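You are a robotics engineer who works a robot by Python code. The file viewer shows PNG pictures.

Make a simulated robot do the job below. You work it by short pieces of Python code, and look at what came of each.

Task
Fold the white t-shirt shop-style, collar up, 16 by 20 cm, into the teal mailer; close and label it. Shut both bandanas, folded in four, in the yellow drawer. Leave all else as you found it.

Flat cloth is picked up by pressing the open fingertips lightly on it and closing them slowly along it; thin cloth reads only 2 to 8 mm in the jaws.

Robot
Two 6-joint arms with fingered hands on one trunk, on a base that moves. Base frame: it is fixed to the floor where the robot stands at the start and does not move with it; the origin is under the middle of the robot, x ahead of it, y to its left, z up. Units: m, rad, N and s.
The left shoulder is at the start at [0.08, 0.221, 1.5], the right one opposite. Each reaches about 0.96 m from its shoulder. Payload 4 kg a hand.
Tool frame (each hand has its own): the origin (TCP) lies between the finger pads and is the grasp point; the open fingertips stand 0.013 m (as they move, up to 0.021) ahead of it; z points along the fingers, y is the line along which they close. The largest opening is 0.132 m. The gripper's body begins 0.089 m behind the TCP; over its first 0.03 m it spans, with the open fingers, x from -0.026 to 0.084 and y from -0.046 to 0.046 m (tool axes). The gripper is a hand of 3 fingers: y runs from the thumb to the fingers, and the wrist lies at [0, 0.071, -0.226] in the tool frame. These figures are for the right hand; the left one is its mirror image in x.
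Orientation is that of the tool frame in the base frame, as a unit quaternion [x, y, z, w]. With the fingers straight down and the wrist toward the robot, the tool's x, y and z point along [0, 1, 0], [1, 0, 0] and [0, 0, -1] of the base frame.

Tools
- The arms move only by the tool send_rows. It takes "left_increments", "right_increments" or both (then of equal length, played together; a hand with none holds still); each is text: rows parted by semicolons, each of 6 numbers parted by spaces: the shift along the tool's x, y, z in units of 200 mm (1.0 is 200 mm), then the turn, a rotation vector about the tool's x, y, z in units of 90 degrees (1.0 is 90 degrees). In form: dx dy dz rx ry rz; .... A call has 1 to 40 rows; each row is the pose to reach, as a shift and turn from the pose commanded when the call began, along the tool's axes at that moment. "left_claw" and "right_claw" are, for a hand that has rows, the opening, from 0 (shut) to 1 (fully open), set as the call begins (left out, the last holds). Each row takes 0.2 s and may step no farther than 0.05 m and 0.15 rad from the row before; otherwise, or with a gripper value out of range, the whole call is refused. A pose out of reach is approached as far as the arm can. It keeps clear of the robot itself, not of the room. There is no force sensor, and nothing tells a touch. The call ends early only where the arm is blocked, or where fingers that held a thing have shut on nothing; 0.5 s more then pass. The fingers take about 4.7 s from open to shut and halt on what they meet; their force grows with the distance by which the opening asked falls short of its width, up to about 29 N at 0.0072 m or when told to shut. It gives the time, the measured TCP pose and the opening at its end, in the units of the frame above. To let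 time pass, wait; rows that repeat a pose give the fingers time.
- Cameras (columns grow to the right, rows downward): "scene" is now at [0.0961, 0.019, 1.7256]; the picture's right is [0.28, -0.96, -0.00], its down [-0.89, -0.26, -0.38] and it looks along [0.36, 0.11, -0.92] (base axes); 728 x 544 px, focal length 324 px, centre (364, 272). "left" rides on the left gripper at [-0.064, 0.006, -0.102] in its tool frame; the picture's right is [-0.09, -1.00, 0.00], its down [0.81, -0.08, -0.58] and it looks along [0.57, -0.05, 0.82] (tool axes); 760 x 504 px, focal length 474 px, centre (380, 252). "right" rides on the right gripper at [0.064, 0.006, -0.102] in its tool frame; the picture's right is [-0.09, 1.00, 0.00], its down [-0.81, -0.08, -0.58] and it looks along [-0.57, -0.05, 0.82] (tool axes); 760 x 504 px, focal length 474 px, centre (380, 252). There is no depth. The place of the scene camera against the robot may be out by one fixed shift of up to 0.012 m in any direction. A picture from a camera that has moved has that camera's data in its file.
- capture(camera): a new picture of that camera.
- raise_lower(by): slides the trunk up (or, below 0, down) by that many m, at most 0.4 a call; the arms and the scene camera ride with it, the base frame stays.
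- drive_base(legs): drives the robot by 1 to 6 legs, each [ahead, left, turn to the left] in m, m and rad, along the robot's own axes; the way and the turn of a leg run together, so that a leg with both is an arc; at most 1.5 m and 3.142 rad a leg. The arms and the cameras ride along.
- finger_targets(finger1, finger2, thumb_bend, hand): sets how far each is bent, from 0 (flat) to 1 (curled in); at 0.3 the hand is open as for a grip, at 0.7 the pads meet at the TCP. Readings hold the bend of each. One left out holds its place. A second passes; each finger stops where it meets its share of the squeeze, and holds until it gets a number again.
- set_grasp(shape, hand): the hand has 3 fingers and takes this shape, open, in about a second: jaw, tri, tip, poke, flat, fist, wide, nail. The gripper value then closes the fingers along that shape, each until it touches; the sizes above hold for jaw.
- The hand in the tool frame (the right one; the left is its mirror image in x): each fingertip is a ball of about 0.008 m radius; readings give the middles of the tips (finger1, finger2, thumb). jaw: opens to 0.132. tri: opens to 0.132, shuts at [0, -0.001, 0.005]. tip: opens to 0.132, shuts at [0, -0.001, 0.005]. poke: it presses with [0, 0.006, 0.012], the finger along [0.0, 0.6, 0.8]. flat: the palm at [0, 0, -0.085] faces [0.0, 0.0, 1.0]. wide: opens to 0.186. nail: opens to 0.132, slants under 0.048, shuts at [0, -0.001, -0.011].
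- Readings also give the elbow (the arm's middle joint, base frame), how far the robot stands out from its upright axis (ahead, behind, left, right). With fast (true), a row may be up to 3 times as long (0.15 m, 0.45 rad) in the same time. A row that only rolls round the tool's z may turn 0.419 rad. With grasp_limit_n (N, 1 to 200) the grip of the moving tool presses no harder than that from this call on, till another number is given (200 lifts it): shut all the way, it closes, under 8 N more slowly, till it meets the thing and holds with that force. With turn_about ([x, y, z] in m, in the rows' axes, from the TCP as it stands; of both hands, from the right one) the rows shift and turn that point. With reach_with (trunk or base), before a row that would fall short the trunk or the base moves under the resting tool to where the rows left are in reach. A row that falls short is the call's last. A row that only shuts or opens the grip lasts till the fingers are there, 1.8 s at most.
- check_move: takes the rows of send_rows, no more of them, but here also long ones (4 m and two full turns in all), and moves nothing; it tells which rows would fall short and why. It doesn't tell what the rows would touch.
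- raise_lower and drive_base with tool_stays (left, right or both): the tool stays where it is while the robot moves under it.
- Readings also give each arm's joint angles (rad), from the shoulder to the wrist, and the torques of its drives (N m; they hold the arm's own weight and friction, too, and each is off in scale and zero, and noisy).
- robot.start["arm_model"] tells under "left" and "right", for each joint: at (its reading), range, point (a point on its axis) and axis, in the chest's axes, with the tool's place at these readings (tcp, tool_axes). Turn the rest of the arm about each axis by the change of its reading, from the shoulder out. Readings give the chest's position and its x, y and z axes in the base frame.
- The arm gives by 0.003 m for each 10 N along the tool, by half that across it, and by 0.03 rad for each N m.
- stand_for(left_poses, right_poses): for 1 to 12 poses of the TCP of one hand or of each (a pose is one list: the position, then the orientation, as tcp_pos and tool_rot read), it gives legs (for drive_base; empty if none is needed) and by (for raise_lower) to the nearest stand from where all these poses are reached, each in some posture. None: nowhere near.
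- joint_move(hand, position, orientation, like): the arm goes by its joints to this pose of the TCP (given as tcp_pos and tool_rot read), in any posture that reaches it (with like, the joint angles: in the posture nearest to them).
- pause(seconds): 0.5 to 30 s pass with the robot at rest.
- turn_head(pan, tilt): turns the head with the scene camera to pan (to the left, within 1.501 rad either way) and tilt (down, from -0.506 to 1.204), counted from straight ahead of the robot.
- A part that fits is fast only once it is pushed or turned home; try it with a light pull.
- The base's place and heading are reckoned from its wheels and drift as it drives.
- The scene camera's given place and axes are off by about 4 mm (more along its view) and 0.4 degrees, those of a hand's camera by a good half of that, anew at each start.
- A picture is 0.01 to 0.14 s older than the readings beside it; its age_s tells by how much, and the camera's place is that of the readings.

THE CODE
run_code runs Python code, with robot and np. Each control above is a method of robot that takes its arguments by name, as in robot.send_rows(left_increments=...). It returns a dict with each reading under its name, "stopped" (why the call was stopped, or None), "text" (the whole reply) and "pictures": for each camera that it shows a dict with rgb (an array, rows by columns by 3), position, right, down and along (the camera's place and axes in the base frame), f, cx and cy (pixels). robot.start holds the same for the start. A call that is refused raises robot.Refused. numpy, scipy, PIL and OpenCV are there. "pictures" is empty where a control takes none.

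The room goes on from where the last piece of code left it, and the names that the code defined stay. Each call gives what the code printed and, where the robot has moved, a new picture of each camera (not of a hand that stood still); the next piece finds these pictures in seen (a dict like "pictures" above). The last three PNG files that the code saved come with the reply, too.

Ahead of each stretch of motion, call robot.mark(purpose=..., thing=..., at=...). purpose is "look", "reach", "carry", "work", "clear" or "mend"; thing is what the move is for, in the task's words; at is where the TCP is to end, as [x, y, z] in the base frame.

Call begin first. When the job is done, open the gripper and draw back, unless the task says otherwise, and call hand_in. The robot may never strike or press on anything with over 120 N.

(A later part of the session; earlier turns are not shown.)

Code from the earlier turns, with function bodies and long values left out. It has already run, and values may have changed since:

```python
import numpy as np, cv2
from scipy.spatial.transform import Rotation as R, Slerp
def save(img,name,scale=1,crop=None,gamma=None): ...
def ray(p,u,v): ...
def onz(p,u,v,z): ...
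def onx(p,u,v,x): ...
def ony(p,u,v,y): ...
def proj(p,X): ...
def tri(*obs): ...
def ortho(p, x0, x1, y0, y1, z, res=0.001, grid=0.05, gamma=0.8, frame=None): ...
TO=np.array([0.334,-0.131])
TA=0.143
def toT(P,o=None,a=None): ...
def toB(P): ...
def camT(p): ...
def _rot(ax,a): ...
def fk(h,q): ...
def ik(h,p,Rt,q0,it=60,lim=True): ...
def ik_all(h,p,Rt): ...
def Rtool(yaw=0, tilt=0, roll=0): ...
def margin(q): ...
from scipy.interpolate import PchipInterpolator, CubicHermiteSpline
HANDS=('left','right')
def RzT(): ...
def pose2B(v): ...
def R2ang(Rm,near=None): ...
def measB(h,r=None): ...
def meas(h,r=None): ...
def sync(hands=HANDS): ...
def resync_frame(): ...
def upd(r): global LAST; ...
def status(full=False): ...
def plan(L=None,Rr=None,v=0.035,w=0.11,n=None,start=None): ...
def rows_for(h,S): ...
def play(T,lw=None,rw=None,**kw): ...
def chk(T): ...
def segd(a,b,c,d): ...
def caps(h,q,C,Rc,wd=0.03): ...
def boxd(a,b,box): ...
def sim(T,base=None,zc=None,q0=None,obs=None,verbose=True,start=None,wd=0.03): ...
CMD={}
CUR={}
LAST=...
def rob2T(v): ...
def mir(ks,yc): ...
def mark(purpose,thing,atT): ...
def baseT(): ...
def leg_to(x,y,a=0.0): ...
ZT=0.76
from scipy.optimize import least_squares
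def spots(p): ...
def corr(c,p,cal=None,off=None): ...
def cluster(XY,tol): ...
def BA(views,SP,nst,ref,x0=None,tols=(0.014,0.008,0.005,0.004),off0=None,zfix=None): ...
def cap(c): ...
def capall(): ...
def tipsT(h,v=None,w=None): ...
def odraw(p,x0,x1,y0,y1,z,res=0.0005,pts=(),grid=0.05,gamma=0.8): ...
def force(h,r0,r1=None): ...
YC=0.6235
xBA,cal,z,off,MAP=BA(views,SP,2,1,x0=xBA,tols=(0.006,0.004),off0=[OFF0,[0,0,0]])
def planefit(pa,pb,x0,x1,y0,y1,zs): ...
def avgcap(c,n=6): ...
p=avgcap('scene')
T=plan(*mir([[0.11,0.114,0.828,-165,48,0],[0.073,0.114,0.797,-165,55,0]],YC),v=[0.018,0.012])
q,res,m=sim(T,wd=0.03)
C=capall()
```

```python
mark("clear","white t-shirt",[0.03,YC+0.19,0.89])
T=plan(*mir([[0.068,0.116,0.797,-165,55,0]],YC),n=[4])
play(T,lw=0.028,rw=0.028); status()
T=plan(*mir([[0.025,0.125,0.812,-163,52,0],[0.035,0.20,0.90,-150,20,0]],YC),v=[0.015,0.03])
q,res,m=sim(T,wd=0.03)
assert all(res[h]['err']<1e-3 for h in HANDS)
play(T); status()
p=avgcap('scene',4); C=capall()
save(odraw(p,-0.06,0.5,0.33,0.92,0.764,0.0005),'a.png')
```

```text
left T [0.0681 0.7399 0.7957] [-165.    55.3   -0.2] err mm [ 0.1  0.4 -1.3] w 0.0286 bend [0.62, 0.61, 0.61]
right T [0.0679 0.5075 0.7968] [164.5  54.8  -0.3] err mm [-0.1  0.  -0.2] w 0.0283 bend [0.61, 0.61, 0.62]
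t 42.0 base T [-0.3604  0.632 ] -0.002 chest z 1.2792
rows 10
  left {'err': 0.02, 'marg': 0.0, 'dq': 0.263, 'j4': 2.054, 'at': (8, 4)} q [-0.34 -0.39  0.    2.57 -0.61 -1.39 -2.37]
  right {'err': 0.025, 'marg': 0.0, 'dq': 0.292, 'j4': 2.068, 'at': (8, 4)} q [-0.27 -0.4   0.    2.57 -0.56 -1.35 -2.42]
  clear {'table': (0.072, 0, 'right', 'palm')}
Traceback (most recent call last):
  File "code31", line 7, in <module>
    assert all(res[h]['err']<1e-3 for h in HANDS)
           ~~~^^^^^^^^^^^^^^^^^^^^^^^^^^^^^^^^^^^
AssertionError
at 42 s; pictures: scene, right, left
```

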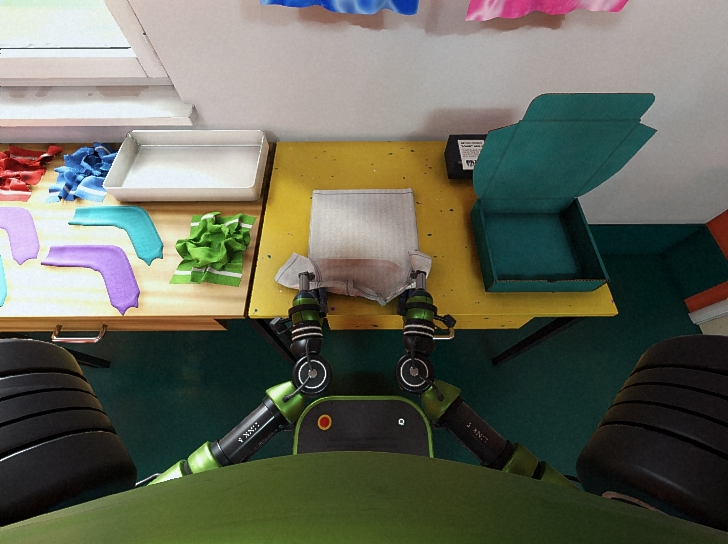

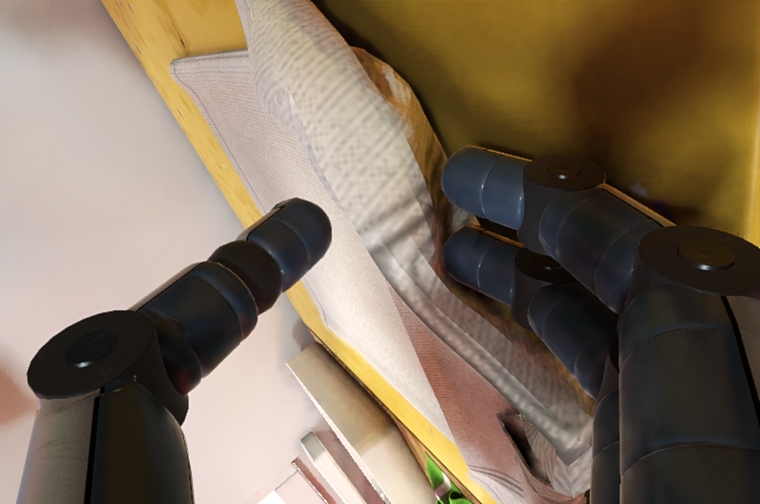

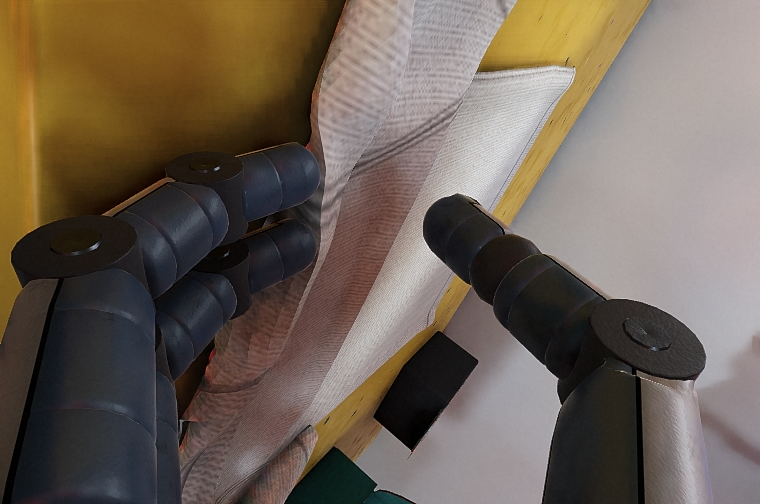

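```python
def go(L=None,Rr=None,lw=None,rw=None,minclear=0.003,ign=(),quiet=False,**kw):
    pk={k:kw.pop(k) for k in('v','w','n') if k in kw}
    T=plan(L,Rr,**pk); wd=max(lw if lw is not None else LAST['left_gripper_width'],rw if rw is not None else LAST['right_gripper_width'])
    q,res,m=sim(T,wd=wd,verbose=not quiet)
    assert all(res[h]['err']<2e-3 for h in T),'unreachable'
    assert all(x[0]>minclear for k,x in m.items() if k not in ign),'too close'
    r=play(T,lw=lw,rw=rw,**kw); status(); return r
go(*mir([[0.02,0.125,0.808,-163,52,0],[0.03,0.18,0.85,-155,40,0],[0.10,0.225,0.89,-145,20,0]],YC),v=[0.015,0.03,0.03])
p=avgcap('scene',4); C=capall()
save(odraw(p,-0.06,0.5,0.33,0.92,0.764,0.0005),'a.png')
```

```text
rows 11
  left {'err': 0.0, 'marg': 0.071, 'dq': 0.271, 'j4': 2.049, 'at': (8, 4)} q [-0.17 -0.21  0.    2.45 -0.53 -1.37 -2.41]
  right {'err': 0.0, 'marg': 0.065, 'dq': 0.288, 'j4': 2.064, 'at': (8, 4)} q [-0.12 -0.22  0.    2.45 -0.48 -1.34 -2.46]
  clear {'table': (0.071, 0, 'right', 'palm')}
left T [0.0998 0.8483 0.8895] [-145.3   20.3   -0.2] err mm [-0.2 -0.2 -0.5] w 0.0281 bend [0.62, 0.61, 0.61]
right T [0.1002 0.3982 0.8898] [144.9  20.   -0. ] err mm [ 0.2 -0.3 -0.2] w 0.0276 bend [0.61, 0.62, 0.62]
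t 45.0 base T [-0.3604  0.632 ] -0.002 chest z 1.2792
at 45 s; pictures: scene, right, left, a.png
```

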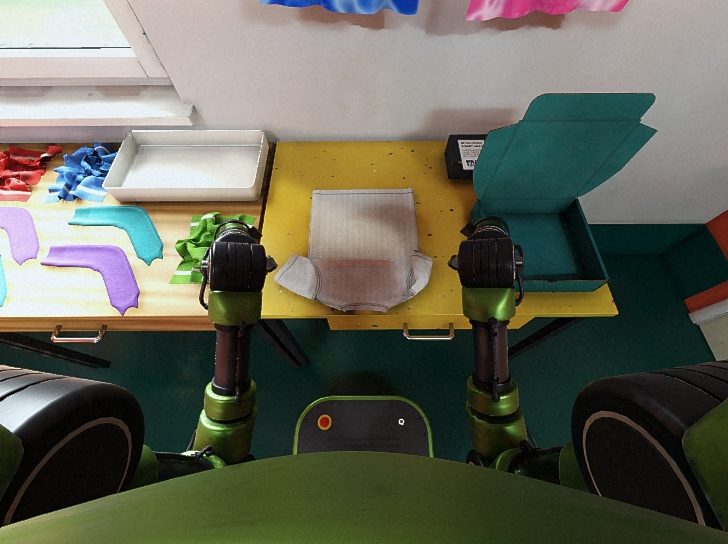

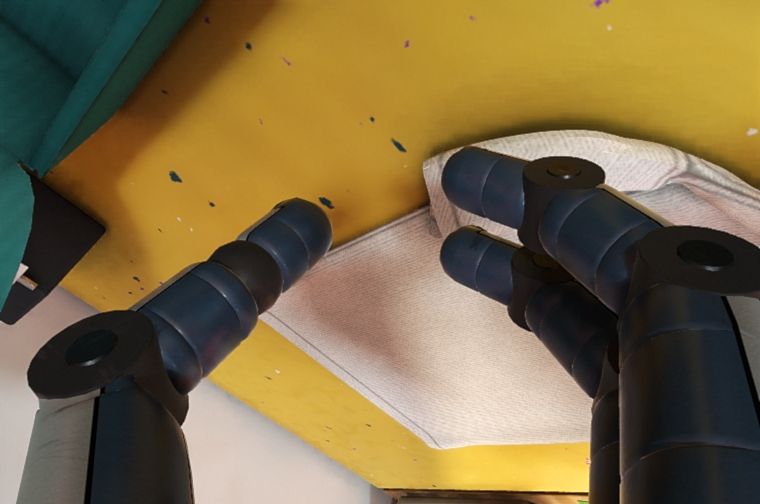

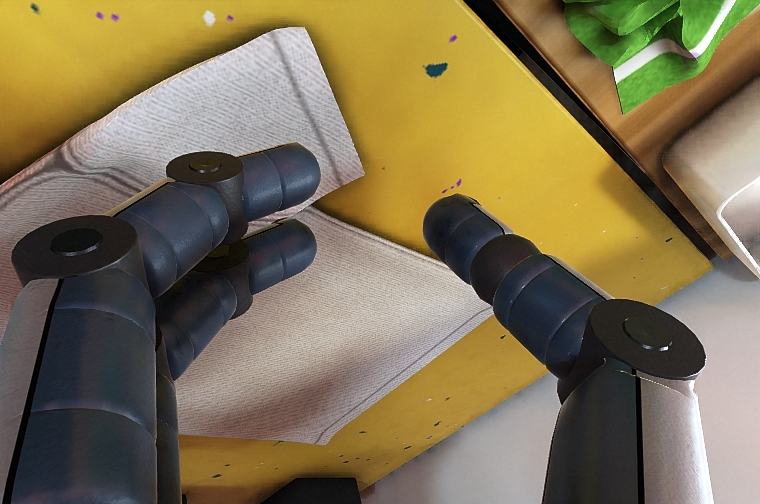

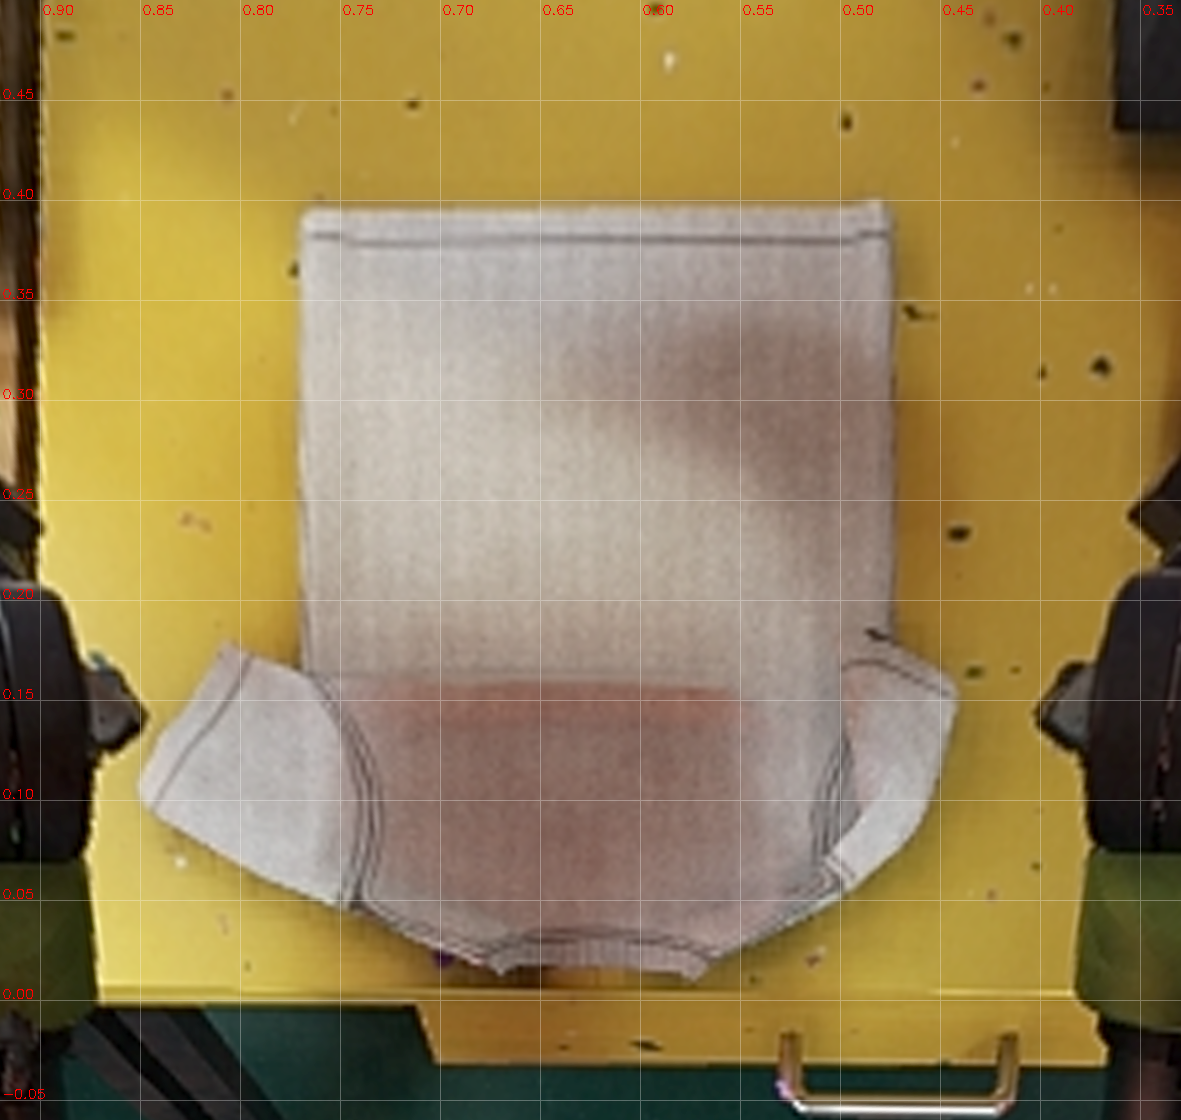

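```python
save(p['rgb'],'a.png',8,(265,225,445,325),0.9)
save(avgcap('right',3)['rgb'],'b.png',3,(380,90,760,330),1.2)
save(odraw(C['left'],-0.0,0.45,0.45,0.92,0.764,0.0005,gamma=1.1),'c.png')
```

```text
at 45 s; pictures: a.png, b.png, c.png
```

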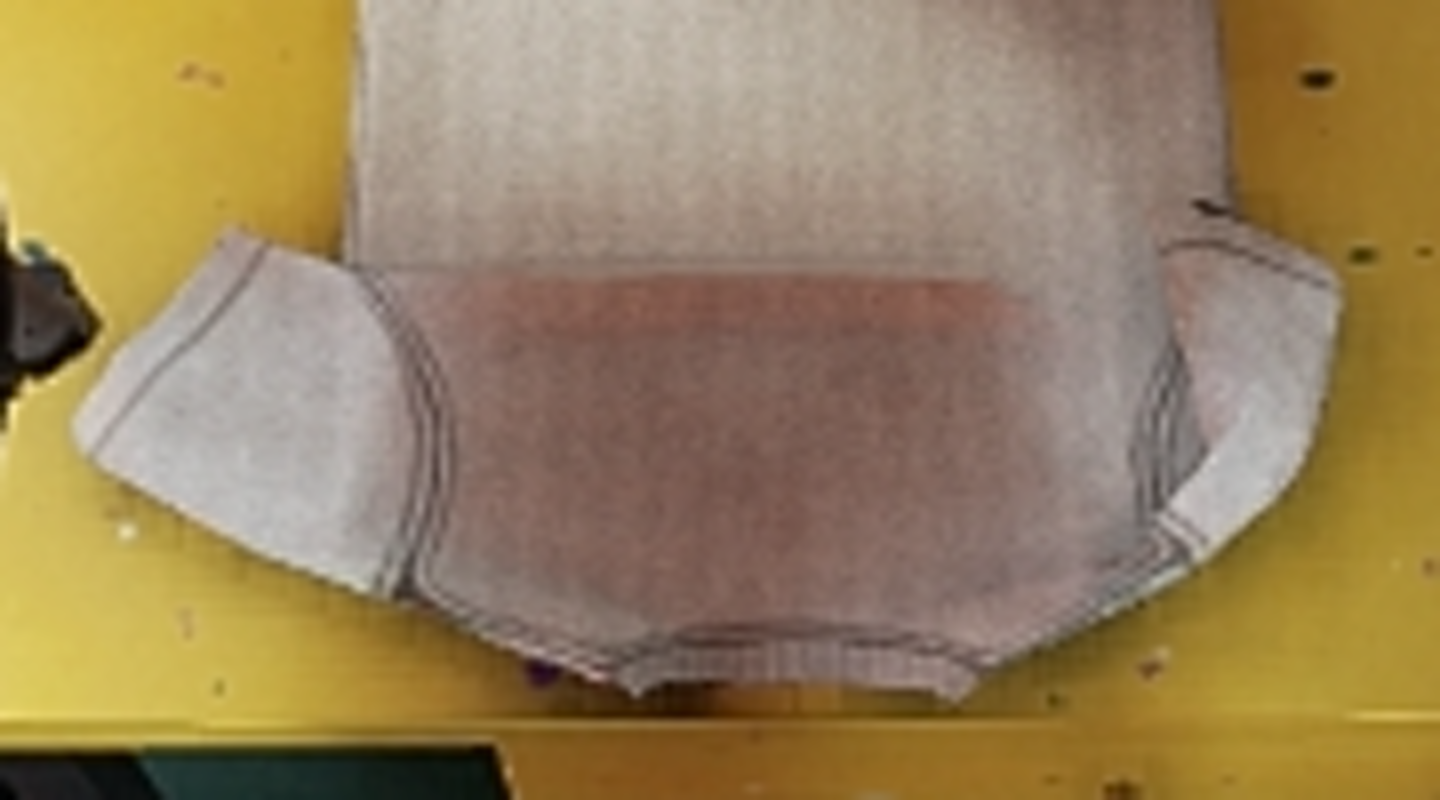

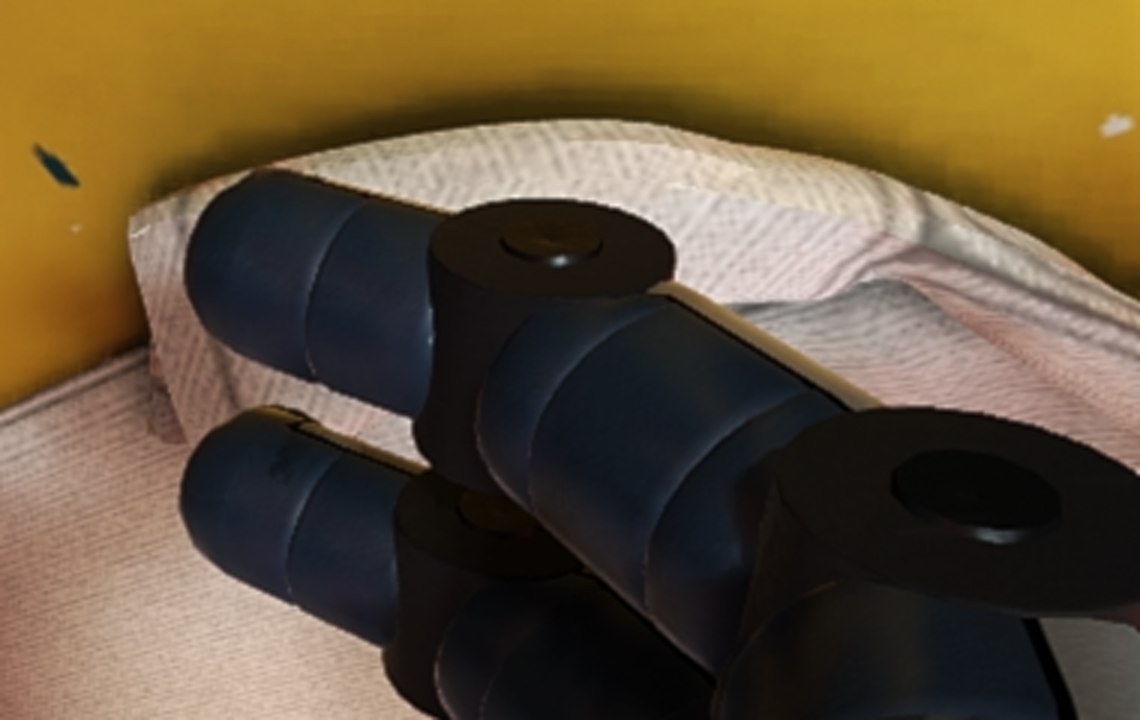

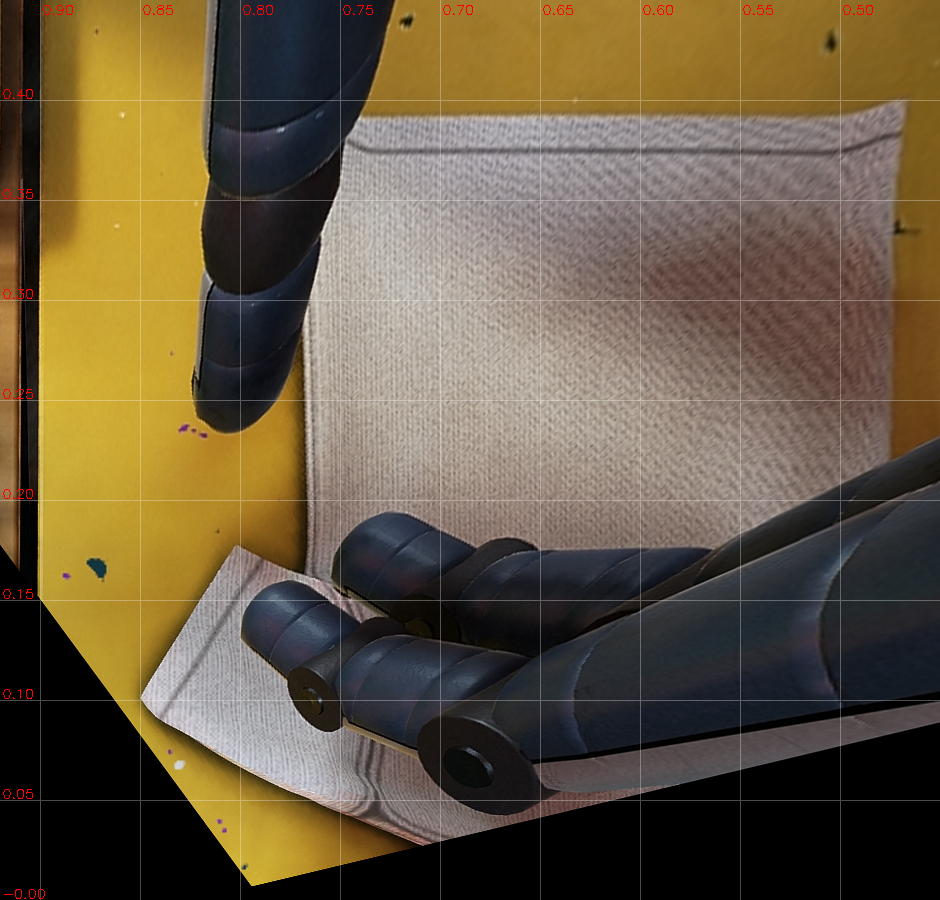

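```python
YC=0.622
def foldpath(side,yawF=100,yawN=105,rollF=45,rollN=0):
    # side=-1: right flap ; returns far-hand and near-hand keyframes
    F=[];N=[]
    for ph in(0,45,90,135,180):
        a=np.radians(ph)
        rf=0.049 if ph<90 else 0.03+0.019*np.sin(a); rn=0.13 if ph<90 else 0.12
        F.append([0.37,YC+side*(0.08+rf*np.cos(a)),0.775+0.035*np.sin(a)+0.01*ph/180,-side*yawF,0,side*rollF*max(0,ph-45)/135])
        N.append([0.11,YC+side*(0.08+rn*np.cos(a)),0.775+0.10*np.sin(a)+0.01*ph/180,side*yawN,0,side*rollN*max(0,ph-45)/135])
    return F,N
for bx,zc,yF,yN in((-0.27,1.28,100,105),(-0.27,1.32,110,110),(-0.30,1.26,110,110),(-0.36,1.22,115,110)):
    print('----',bx,zc,yF,yN)
    F,N=foldpath(-1,yF,yN)
    st={'left':np.array(F[0]),'right':np.array(N[0])}
    Tt=plan(F[1:],N[1:],start=st)
    sim(Tt,[bx,0.632,0],zc,{'left':[-0.4,0.7,0,0.9,0.7,-1.4,1.9],'right':[0,-0.2,0,2.1,0.7,-1.6,1.9]})
```

```text
---- -0.27 1.28 100 105
rows 12
  left {'err': 0.0, 'marg': 0.674, 'dq': 0.127, 'j4': 0.942, 'at': (4, 6)} q [-0.13  0.5   0.    0.96  1.5  -1.32  1.62]
  right {'err': 0.0, 'marg': 0.052, 'dq': 0.12, 'j4': 2.084, 'at': (2, 6)} q [-0.58 -0.08  0.    2.08  0.45 -1.46  2.49]
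  clear {'arms': (0.069, 10, 'fore', 'palm'), 'table': (0.064, 11, 'left', 'palm'), 'box': (0.049, 0, 'right', 'f')}
---- -0.27 1.32 110 110
rows 12
  left {'err': 0.0, 'marg': 0.699, 'dq': 0.139, 'j4': 0.859, 'at': (2, 7)} q [-0.14  0.5   0.    0.86  1.53 -1.2   1.64]
  right {'err': 0.0, 'marg': 0.205, 'dq': 0.123, 'j4': 2.003, 'at': (2, 6)} q [-0.59 -0.12  0.    2.    0.4  -1.31  2.53]
  clear {'arms': (0.071, 9, 'fore', 'palm'), 'table': (0.063, 11, 'left', 'cam'), 'box': (0.05, 0, 'right', 'f')}
---- -0.3 1.26 110 110
rows 12
  left {'err': 0.0, 'marg': 0.672, 'dq': 0.132, 'j4': 0.873, 'at': (2, 7)} q [-0.13  0.56  0.    0.94  1.47 -1.21  1.79]
  right {'err': 0.0, 'marg': 0.055, 'dq': 0.111, 'j4': 2.066, 'at': (3, 6)} q [-0.55 -0.    0.    2.07  0.42 -1.49  2.56]
  clear {'arms': (0.064, 10, 'fore', 'palm'), 'table': (0.063, 11, 'left', 'cam'), 'box': (0.05, 0, 'right', 'f')}
---- -0.36 1.22 115 110
rows 12
  left {'err': 0.0, 'marg': 0.415, 'dq': 0.136, 'j4': 0.45, 'at': (0, 4)} q [-0.12  0.76  0.    0.7   1.48 -1.16  1.82]
  right {'err': 0.005, 'marg': 0.0, 'dq': 0.093, 'j4': 1.978, 'at': (2, 6)} q [-0.47  0.17  0.    1.98  0.46 -1.6   2.54]
  clear {'arms': (0.061, 9, 'fore', 'palm'), 'table': (0.06, 11, 'left', 'cam'), 'box': (0.05, 0, 'right', 'f')}
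at 45 s; pictures: none, as the robot has not moved
```

```python
lib3=r'''
def chestT(base=None,zc=None):
    base=baseT() if base is None else base; zc=LAST['chest position'][2] if zc is None else zc
    Rc=R.from_euler('z',base[2]).as_matrix(); return np.array([base[0],base[1],zc])+Rc@np.array([0.006,0,-0.004]),Rc
def qfor(h,v,seed,base=None,zc=None):
    C_,Rc=chestT(base,zc); v=np.array(v,float)
    q,e=ik(h,Rc.T@(v[:3]-C_),Rc.T@Rtool(*v[3:]),seed,200)
    assert e<2e-3,('no ik',h,v,q,e); return q
def poseq(h,q):
    C_,Rc=chestT(); P,Rm,_,_=fk(h,q); return np.r_[C_+Rc@P,R2ang(Rc@Rm)]
def planJ(goals,rot=0.14,step=0.045,N=None):
    """goals: hand -> list of (pose, seed); joint-space path, returned as poses"""
    Q={}
    for h,g in goals.items():
        qs=[qfor(h,CUR[h],LAST[h+'_joint angles'])]
        for v,seed in g: qs.append(np.array(seed,float) if v is None else qfor(h,v,qs[-1] if seed is None else seed))
        Q[h]=np.array(qs)
    N=N or 4
    while True:
        out={};ok=True
        u=np.linspace(0,1,N+1); e=min(0.25,2.0/N)
        vel=np.minimum(1,np.minimum((u[:-1]+0.5/N)/e,(1-u[1:]+0.5/N)/e)+0.15); u=np.r_[0,np.cumsum(vel)]/vel.sum()
        for h,qs in Q.items():
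            d=np.r_[0,np.cumsum(np.abs(np.diff(qs,axis=0)).max(1)+0.05)]; d/=d[-1]
            qq=PchipInterpolator(d,qs)(u) if len(qs)>2 else qs[0]+u[:,None]*(qs[1]-qs[0])
            S=np.array([poseq(h,q) for q in qq]); S[-1]=goals[h][-1][0]; out[h]=S[1:]
            Rs=R.from_matrix([Rtool(*s[3:]) for s in S])
            if np.linalg.norm(np.diff(S[:,:3],axis=0),axis=1).max()>step or (Rs[:-1].inv()*Rs[1:]).magnitude().max()>rot: ok=False
        if ok: return out
        N+=1
def drive_to(x,y,a=0.0,**kw):
    yw={h:CUR[h].copy() for h in HANDS}
    upd(robot.drive_base(legs=[leg_to(x,y,a)],**kw)); sync(); status()
def trunk(by,**kw):
    upd(robot.raise_lower(by=float(by),**kw)); sync(); status()
'''
open('lib3.py','w').write(lib3); exec(lib3)
T=planJ({'left':[([0.37-0.09,0.495,0.84,100,0,0],[-0.4,0.7,0,0.9,0.7,-1.4,1.9])],'right':[([0.135-0.09,0.45,0.83,-108,0,0],[0,-0.2,0,2.1,0.7,-1.6,1.9])]},rot=0.28,step=0.07)
q,res,m=sim(T)
print(np.round(T['right'][:,:3],3)); print(np.round(T['left'][:,:3],3))
args={h+'_increments':rows_for(h,S) for h,S in T.items()}
print(robot.check_move(**args)['text'][:600])
```

```text
rows 20
  left {'err': 0.0, 'marg': 0.149, 'dq': 0.25, 'j4': 1.091, 'at': (0, 4)} q [-0.48  0.72  0.    1.09  0.55 -1.37  2.24]
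  right {'err': 0.0, 'marg': 0.121, 'dq': 0.246, 'j4': 2.26, 'at': (0, 4)} q [ 0.09 -0.11  0.    2.26  0.72 -1.88  2.12]
  clear {'box': (0.071, 15, 'right', 'f')}
[[0.104 0.41  0.889]
 [0.113 0.434 0.89 ]
 [0.124 0.456 0.896]
 [0.135 0.472 0.905]
 [0.147 0.483 0.916]
 [0.159 0.487 0.926]
 [0.17  0.486 0.935]
 [0.179 0.479 0.94 ]
 [0.186 0.469 0.942]
 [0.19  0.457 0.938]
 [0.19  0.444 0.93 ]
 [0.186 0.433 0.918]
 [0.178 0.423 0.903]
 [0.166 0.417 0.887]
 [0.149 0.415 0.87 ]
 [0.128 0.417 0.854]
 [0.105 0.423 0.842]
 [0.079 0.433 0.833]
 [0.056 0.444 0.83 ]
 [0.045 0.45  0.83 ]]
[[0.112 0.832 0.887]
 [0.139 0.796 0.883]
 [0.167 0.759 0.884]
 [0.196 0.726 0.889]
 [0.223 0.698 0.897]
 [0.25  0.675 0.906]
 [0.276 0.658 0.914]
 [0.301 0.645 0.92 ]
 [0.323 0.636 0.923]
 [0.343 0.629 0.921]
 [0.359 0.624 0.915]
 [0.37  0.618 0.905]
 [0.376 0.612 0.892]
 [0.375 0.602 0.877]
 [0.369 0.59  0.862]
 [0.356 0.574 0.849]
 [0.337 0.554 0.84 ]
 [0.314 0.53  0.835]
 [0.291 0.506 0.837]
 [0.28  0.495 0.84 ]]
left hand would fall short: row 14, 15, 16, 17, 18, 19, 20 (row 14: joint 6 at its end (1 is at the shoulder); short by 0.004 m and 2.025 rad; another posture of the arm reaches the last pose; with reach_with the robot looks for a place from which the rows are in reach)
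right hand would fall short: row 13, 14, 15, 16, 17, 18, 19, 20 (row 13: joint 6 at its end (1 is at the shoulder); short by 0.009 m and 2.513 rad; another posture of the arm reaches the last pose; with reach_with the robot looks for a place from which the rows are in reach)
left fingertips at the last pose, as now bent (base f
at 45 s; pictures: scene
```

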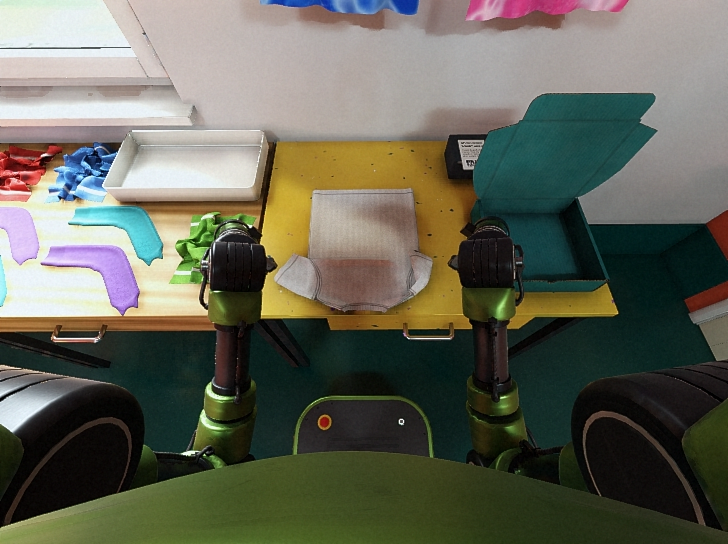

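```python
def rows_for(h,S):
    p0,R0_=CMD[h]; rows=[]; prev=np.zeros(3)
    for s in S:
        p,Rm=pose2B(s); rv=R.from_matrix(R0_.T@Rm).as_rotvec(); n=np.linalg.norm(rv)
        if n>1e-6:
            alt=rv-2*np.pi*rv/n
            if np.linalg.norm(alt-prev)<np.linalg.norm(rv-prev): rv=alt
        prev=rv
        rows.append(' '.join('%.5f'%x for x in np.r_[R0_.T@(p-p0)/0.2,rv/(np.pi/2)]))
    return '; '.join(rows)
args={h+'_increments':rows_for(h,S) for h,S in T.items()}
print(robot.check_move(**args)['text'][:600])
```

```text
every row is in reach
left fingertips at the last pose, as now bent (base frame): [[0.545, 0.423, 0.835], [0.522, 0.416, 0.834], [0.548, 0.377, 0.836]]
right fingertips at the last pose, as now bent (base frame): [[0.322, 0.297, 0.825], [0.299, 0.301, 0.825], [0.318, 0.343, 0.825]]
at 45 s; pictures: scene
```

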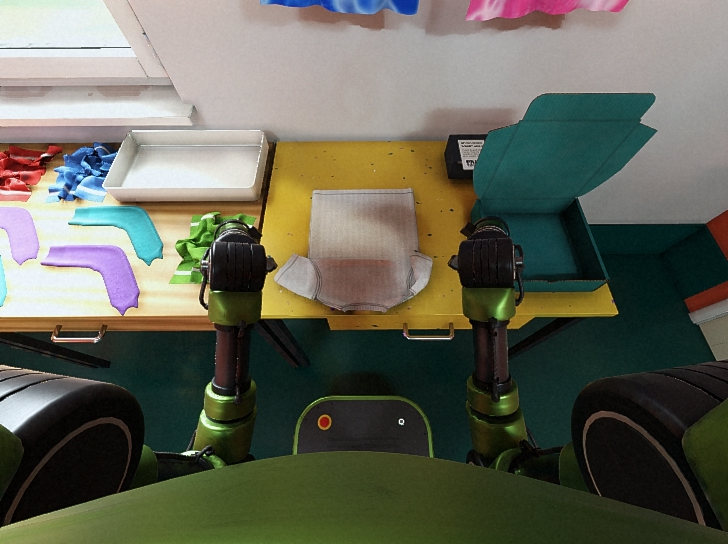

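```python
mark("reach","white t-shirt",[0.37,0.495,0.84])
play(T,fast=True); status()
drive_to(-0.27,0.632)
trunk(0.03)
C=capall()
```

```text
left T [0.2803 0.4945 0.8398] [99.8  0.  -0.1] err mm [ 0.3 -0.5 -0.2] w 0.0281 bend [0.62, 0.61, 0.61]
right T [0.0453 0.4493 0.8294] [-108.1   -0.    -0. ] err mm [ 0.3 -0.7 -0.6] w 0.0276 bend [0.61, 0.62, 0.62]
t 50.3 base T [-0.3604  0.632 ] -0.002 chest z 1.2792
left T [0.3716 0.4955 0.8392] [99.9 -0.  -0. ] err mm [0. 0. 0.] w 0.0281 bend [0.62, 0.61, 0.61]
right T [0.1367 0.4499 0.8296] [-107.9   -0.    -0. ] err mm [0. 0. 0.] w 0.0276 bend [0.61, 0.62, 0.62]
t 52.4 base T [-0.2682  0.6264] -0.003 chest z 1.2792
left T [0.3718 0.4952 0.8685] [99.9 -0.  -0. ] err mm [0. 0. 0.] w 0.0281 bend [0.62, 0.61, 0.61]
right T [0.1368 0.4497 0.8597] [-107.9   -0.    -0. ] err mm [0. 0. 0.] w 0.0276 bend [0.61, 0.62, 0.62]
t 53.6 base T [-0.2682  0.6264] -0.003 chest z 1.3092
at 54 s; pictures: scene, right, left
```

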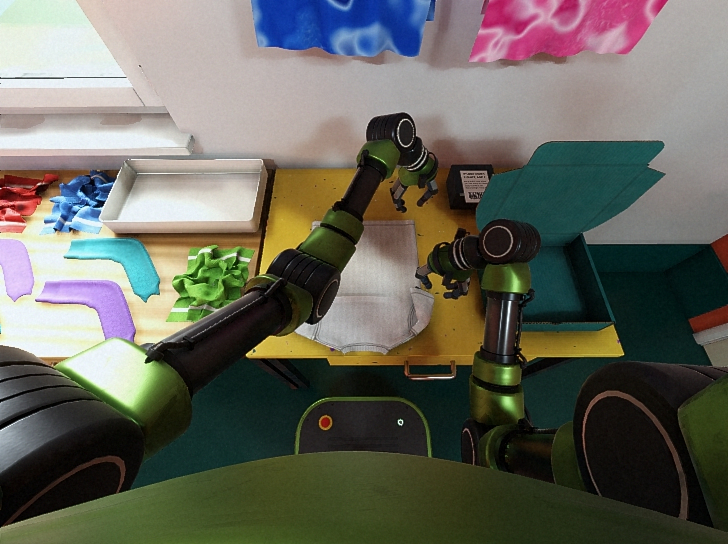

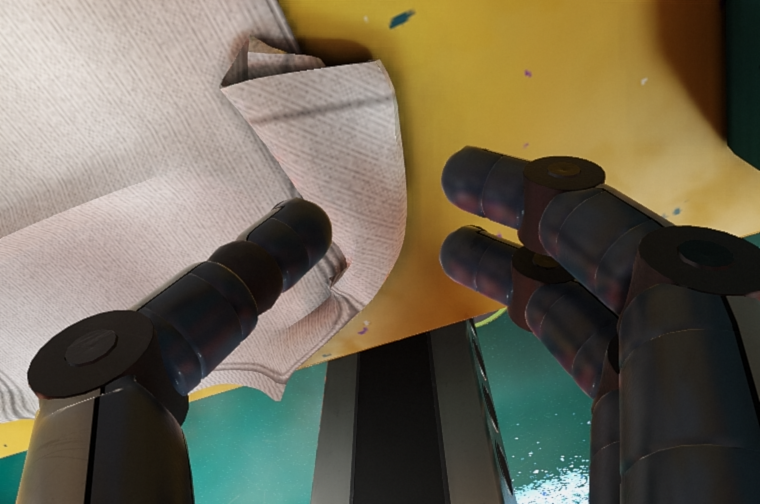

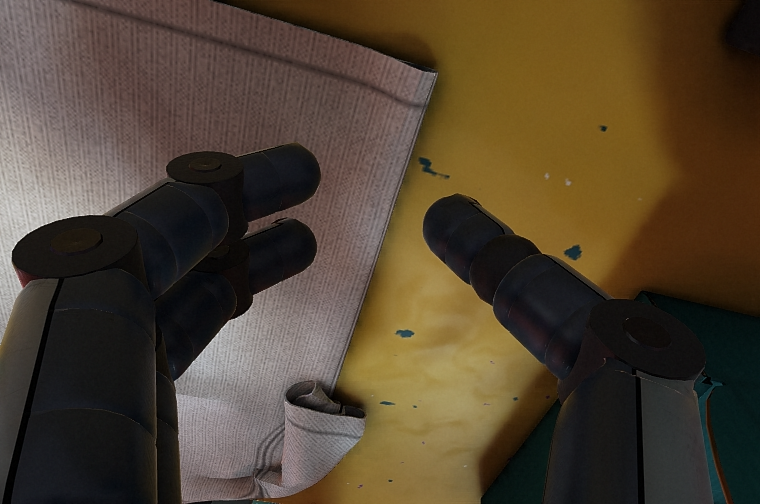

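```python
lib4=r'''
def register(pics=None,search=0.03,apply=True,add=True):
    global TO,TA,MAP
    pics=pics or capall()
    S=[];W=[]
    for c,p in pics.items():
        s=spots(p)
        if len(s):
            X=np.c_[s[:,2:4],np.full(len(s),ZT)]; d=np.linalg.norm(X-p['position'],axis=1)
            S.append(s[:,2:4]); W.append(1/np.hypot(0.0008+(0.001 if c=='scene' else 0),d/p['f']*d/(p['position'][2]-ZT))**2)
    S=np.vstack(S);W=np.concatenate(W); M=MAP[:,:2]
    best=(0,None)
    for dx in np.arange(-search,search,0.002):
        for dy in np.arange(-search,search,0.002):
            D=np.linalg.norm(S[:,None]+[dx,dy]-M[None],axis=2).min(1); sc=np.exp(-(D/0.004)**2).sum()
            if sc>best[0]: best=(sc,(dx,dy))
    x=np.r_[best[1],0.]; c0=S.mean(0)
    tf=lambda x,S:(S-c0)@np.array([[np.cos(x[2]),np.sin(x[2])],[-np.sin(x[2]),np.cos(x[2])]])+c0+x[:2]
    for tol in(0.007,0.004,0.003):
        D=np.linalg.norm(tf(x,S)[:,None]-M[None],axis=2); j=D.argmin(1); ok=D.min(1)<tol
        x=least_squares(lambda x:np.r_[((tf(x,S[ok])-M[j[ok]])*np.sqrt(W[ok])[:,None]).ravel(),x[2]/0.01],x).x
    rms=np.sqrt(np.mean(np.sum((tf(x,S[ok])-M[j[ok]])**2,1)))
    print('register: %d of %d spots, shift mm'%(ok.sum(),len(S)),np.round(x[:2]*1000,1),'deg',round(np.degrees(x[2]),2),'rms mm',round(rms*1000,1))
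    if apply and ok.sum()>=4:
        if add:
            Sn=tf(x,S)
            for s_,w_ in sorted(zip(Sn.tolist(),W),key=lambda a:-a[1]):
                if np.linalg.norm(MAP[:,:2]-s_,axis=1).min()>0.006 and w_>1/0.004**2: MAP=np.vstack([MAP,[s_[0],s_[1],1]])
        o=np.linalg.solve(np.array([[np.cos(x[2]),-np.sin(x[2])],[np.sin(x[2]),np.cos(x[2])]]),-c0-x[:2])+c0
        TO=toB([o[0],o[1],0])[:2]; TA=TA-x[2]; resync_frame()
    return x
'''
open('lib4.py','w').write(lib4); exec(lib4)
s_=spots(p)
for a in s_:
    if np.linalg.norm(MAP[:,:2]-a[2:4],axis=1).min()>0.006: MAP=np.vstack([MAP,[a[2],a[3],1]])
register(); register(add=False); status()
C=capall(); p=avgcap('scene',4)
save(p['rgb'],'a.png',8,(320,250,470,365),0.9)
save(C['left']['rgb'],'b.png',5,(200,340,440,504),0.7)
save(np.hstack([odraw(C['right'],0.0,0.22,0.38,0.62,0.775,0.0003,(),0.02),odraw(C['left'],0.2,0.42,0.42,0.62,0.765,0.0003,(),0.02)]),'c.png')
```

```text
register: 12 of 20 spots, shift mm [-0.  0.] deg -0.0 rms mm 1.3
register: 21 of 21 spots, shift mm [-0.  0.] deg -0.0 rms mm 1.2
left T [0.3718 0.4952 0.8685] [99.9 -0.  -0. ] err mm [0. 0. 0.] w 0.0281 bend [0.62, 0.61, 0.61]
right T [0.1368 0.4497 0.8597] [-107.9   -0.    -0. ] err mm [0. 0. 0.] w 0.0276 bend [0.61, 0.62, 0.62]
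t 53.6 base T [-0.2682  0.6264] -0.003 chest z 1.3092
at 54 s; pictures: a.png, b.png, c.png
```

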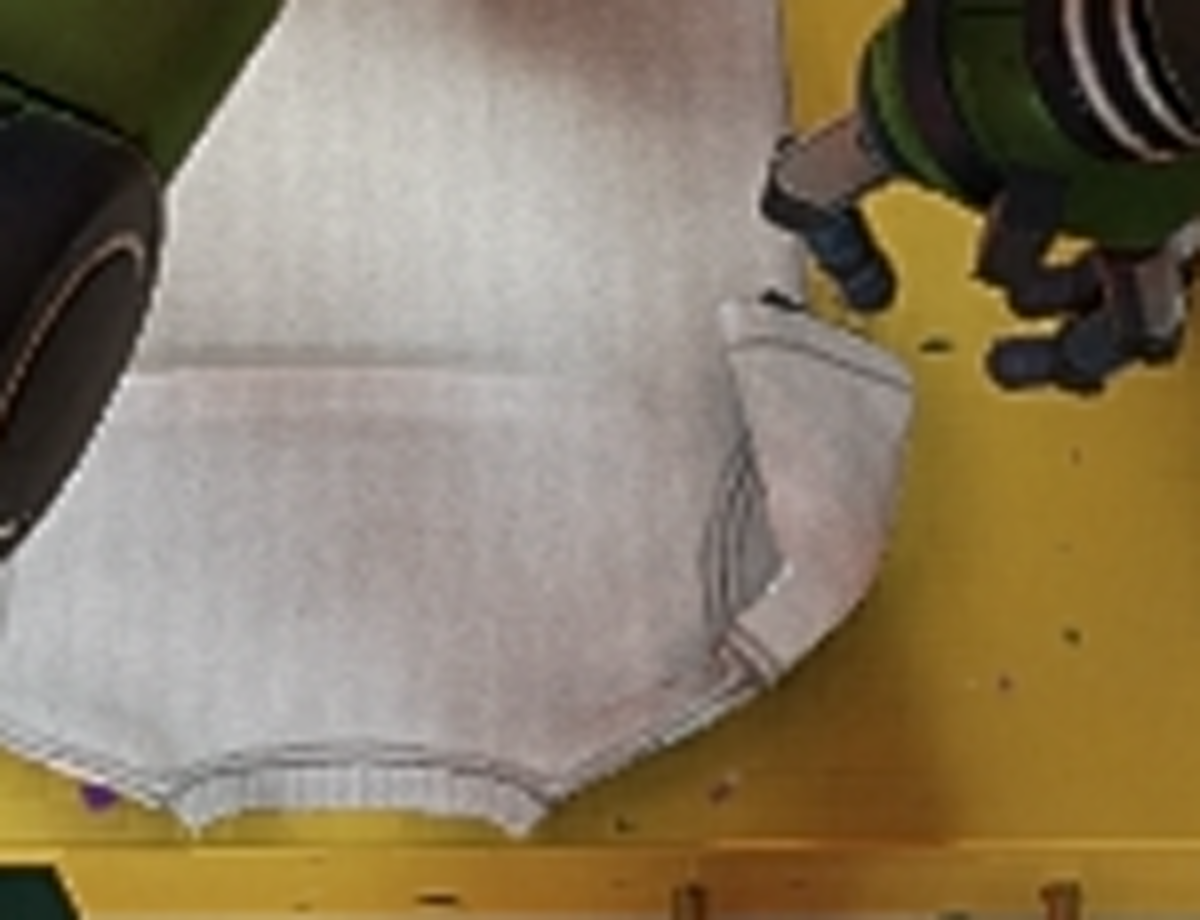

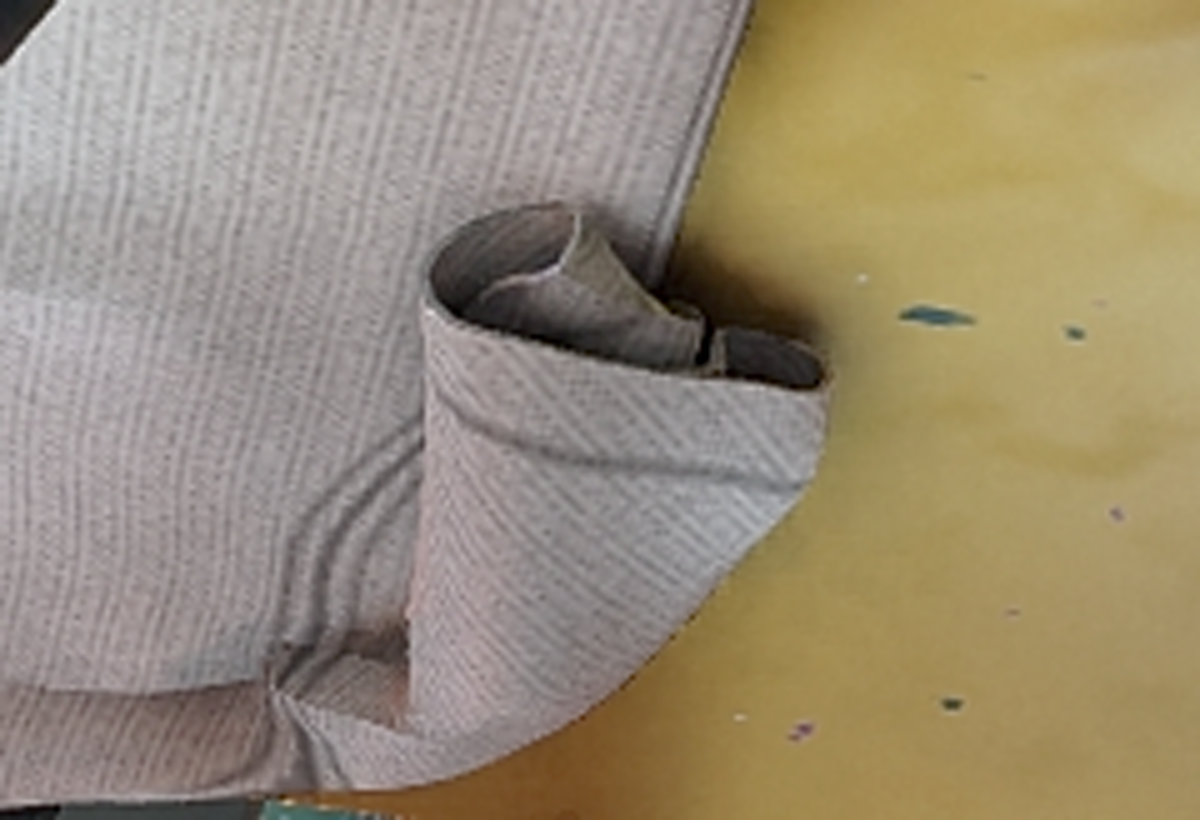

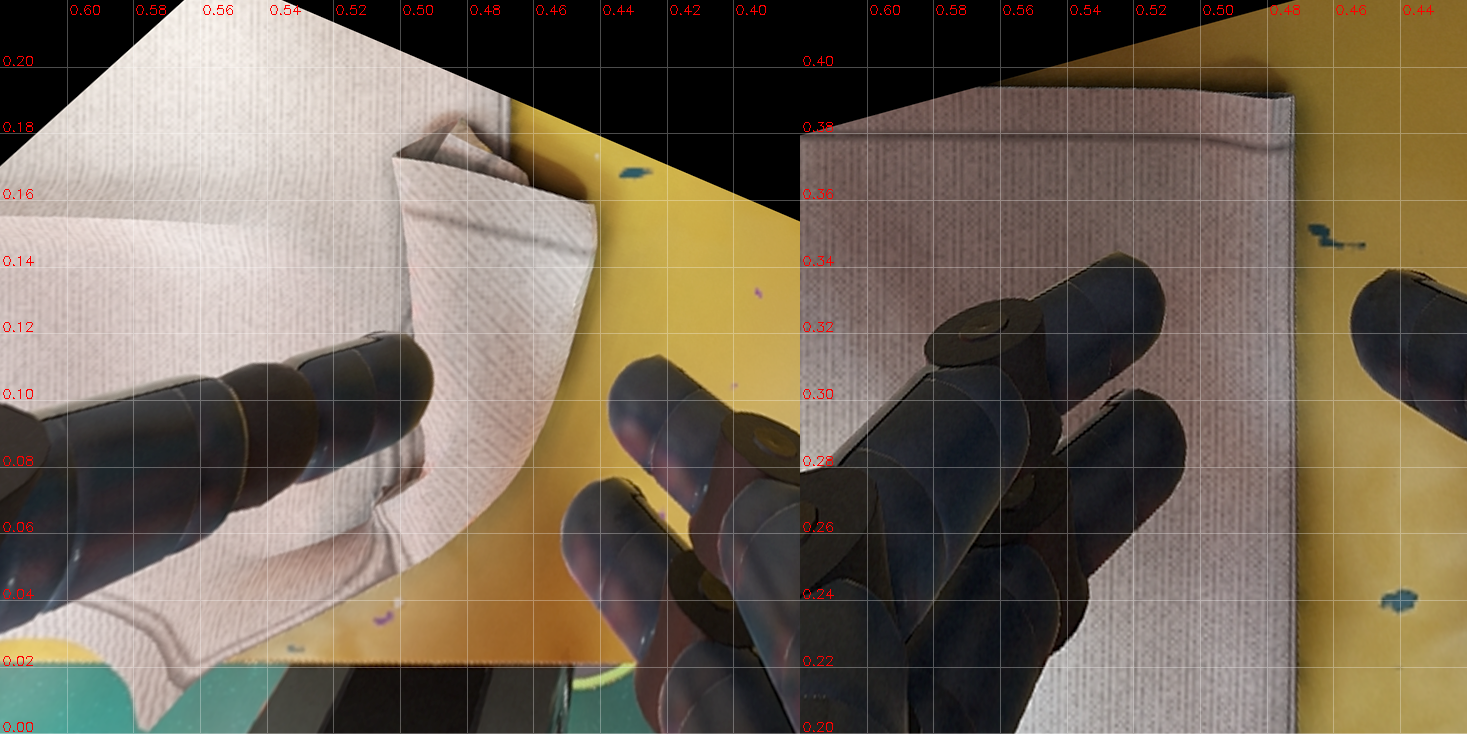

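```python
lib4=lib4.replace(",x).x",",x,method='lm').x").replace("x=np.r_[best[1],0.]","x=np.r_[best[1],0.]+1e-3")
open('lib4.py','w').write(lib4); exec(lib4)
MAP=MAP[:-9] if False else MAP
register(add=False)
mark("mend","white t-shirt",[0.096,0.402,0.775])
go([[0.368,0.494,0.83,97,0,0],[0.366,0.493,0.80,95,0,0]],[[0.129,0.440,0.80,-108,0,0],[0.128,0.439,0.7735,-108,0,0]],v=[0.03,0.01])
go(None,[[0.112,0.421,0.7735,-108,0,0],[0.096,0.402,0.7735,-108,0,0]],v=0.01,quiet=True)
C=capall(); save(odraw(C['scene'],-0.02,0.45,0.33,0.88,0.764,0.0005),'a.png')
```

```text
register: 18 of 18 spots, shift mm [-0.6  0.4] deg -0.03 rms mm 0.9
rows 7
  left {'err': 0.0, 'marg': 0.642, 'dq': 0.04, 'j4': 0.917, 'at': (0, 6)} q [-0.48  0.7   0.    0.92  0.61 -1.26  2.06]
  right {'err': 0.0, 'marg': 0.174, 'dq': 0.064, 'j4': 2.089, 'at': (0, 6)} q [ 0.11 -0.21  0.    2.09  0.69 -1.68  1.92]
  clear {'box': (0.067, 5, 'right', 'f')}
left T [0.3655 0.4935 0.8008] [95. -0. -0.] err mm [-0.5  0.5  0.8] w 0.0281 bend [0.62, 0.61, 0.61]
right T [0.1284 0.4396 0.7755] [-108.     0.3    0.2] err mm [0.4 0.6 2. ] w 0.0281 bend [0.61, 0.62, 0.62]
t 55.5 base T [-0.2687  0.627 ] -0.0035 chest z 1.3093
left T [0.3659 0.4934 0.8011] [94.9 -0.  -0.1] err mm [-0.1  0.4  1.1] w 0.0281 bend [0.62, 0.61, 0.61]
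right T [0.0969 0.4031 0.7751] [-108.1    0.3    0.2] err mm [0.9 1.1 1.6] w 0.0293 bend [0.61, 0.62, 0.61]
t 57.5 base T [-0.2687  0.627 ] -0.0035 chest z 1.3092
at 58 s; pictures: scene, right, left, a.png
```

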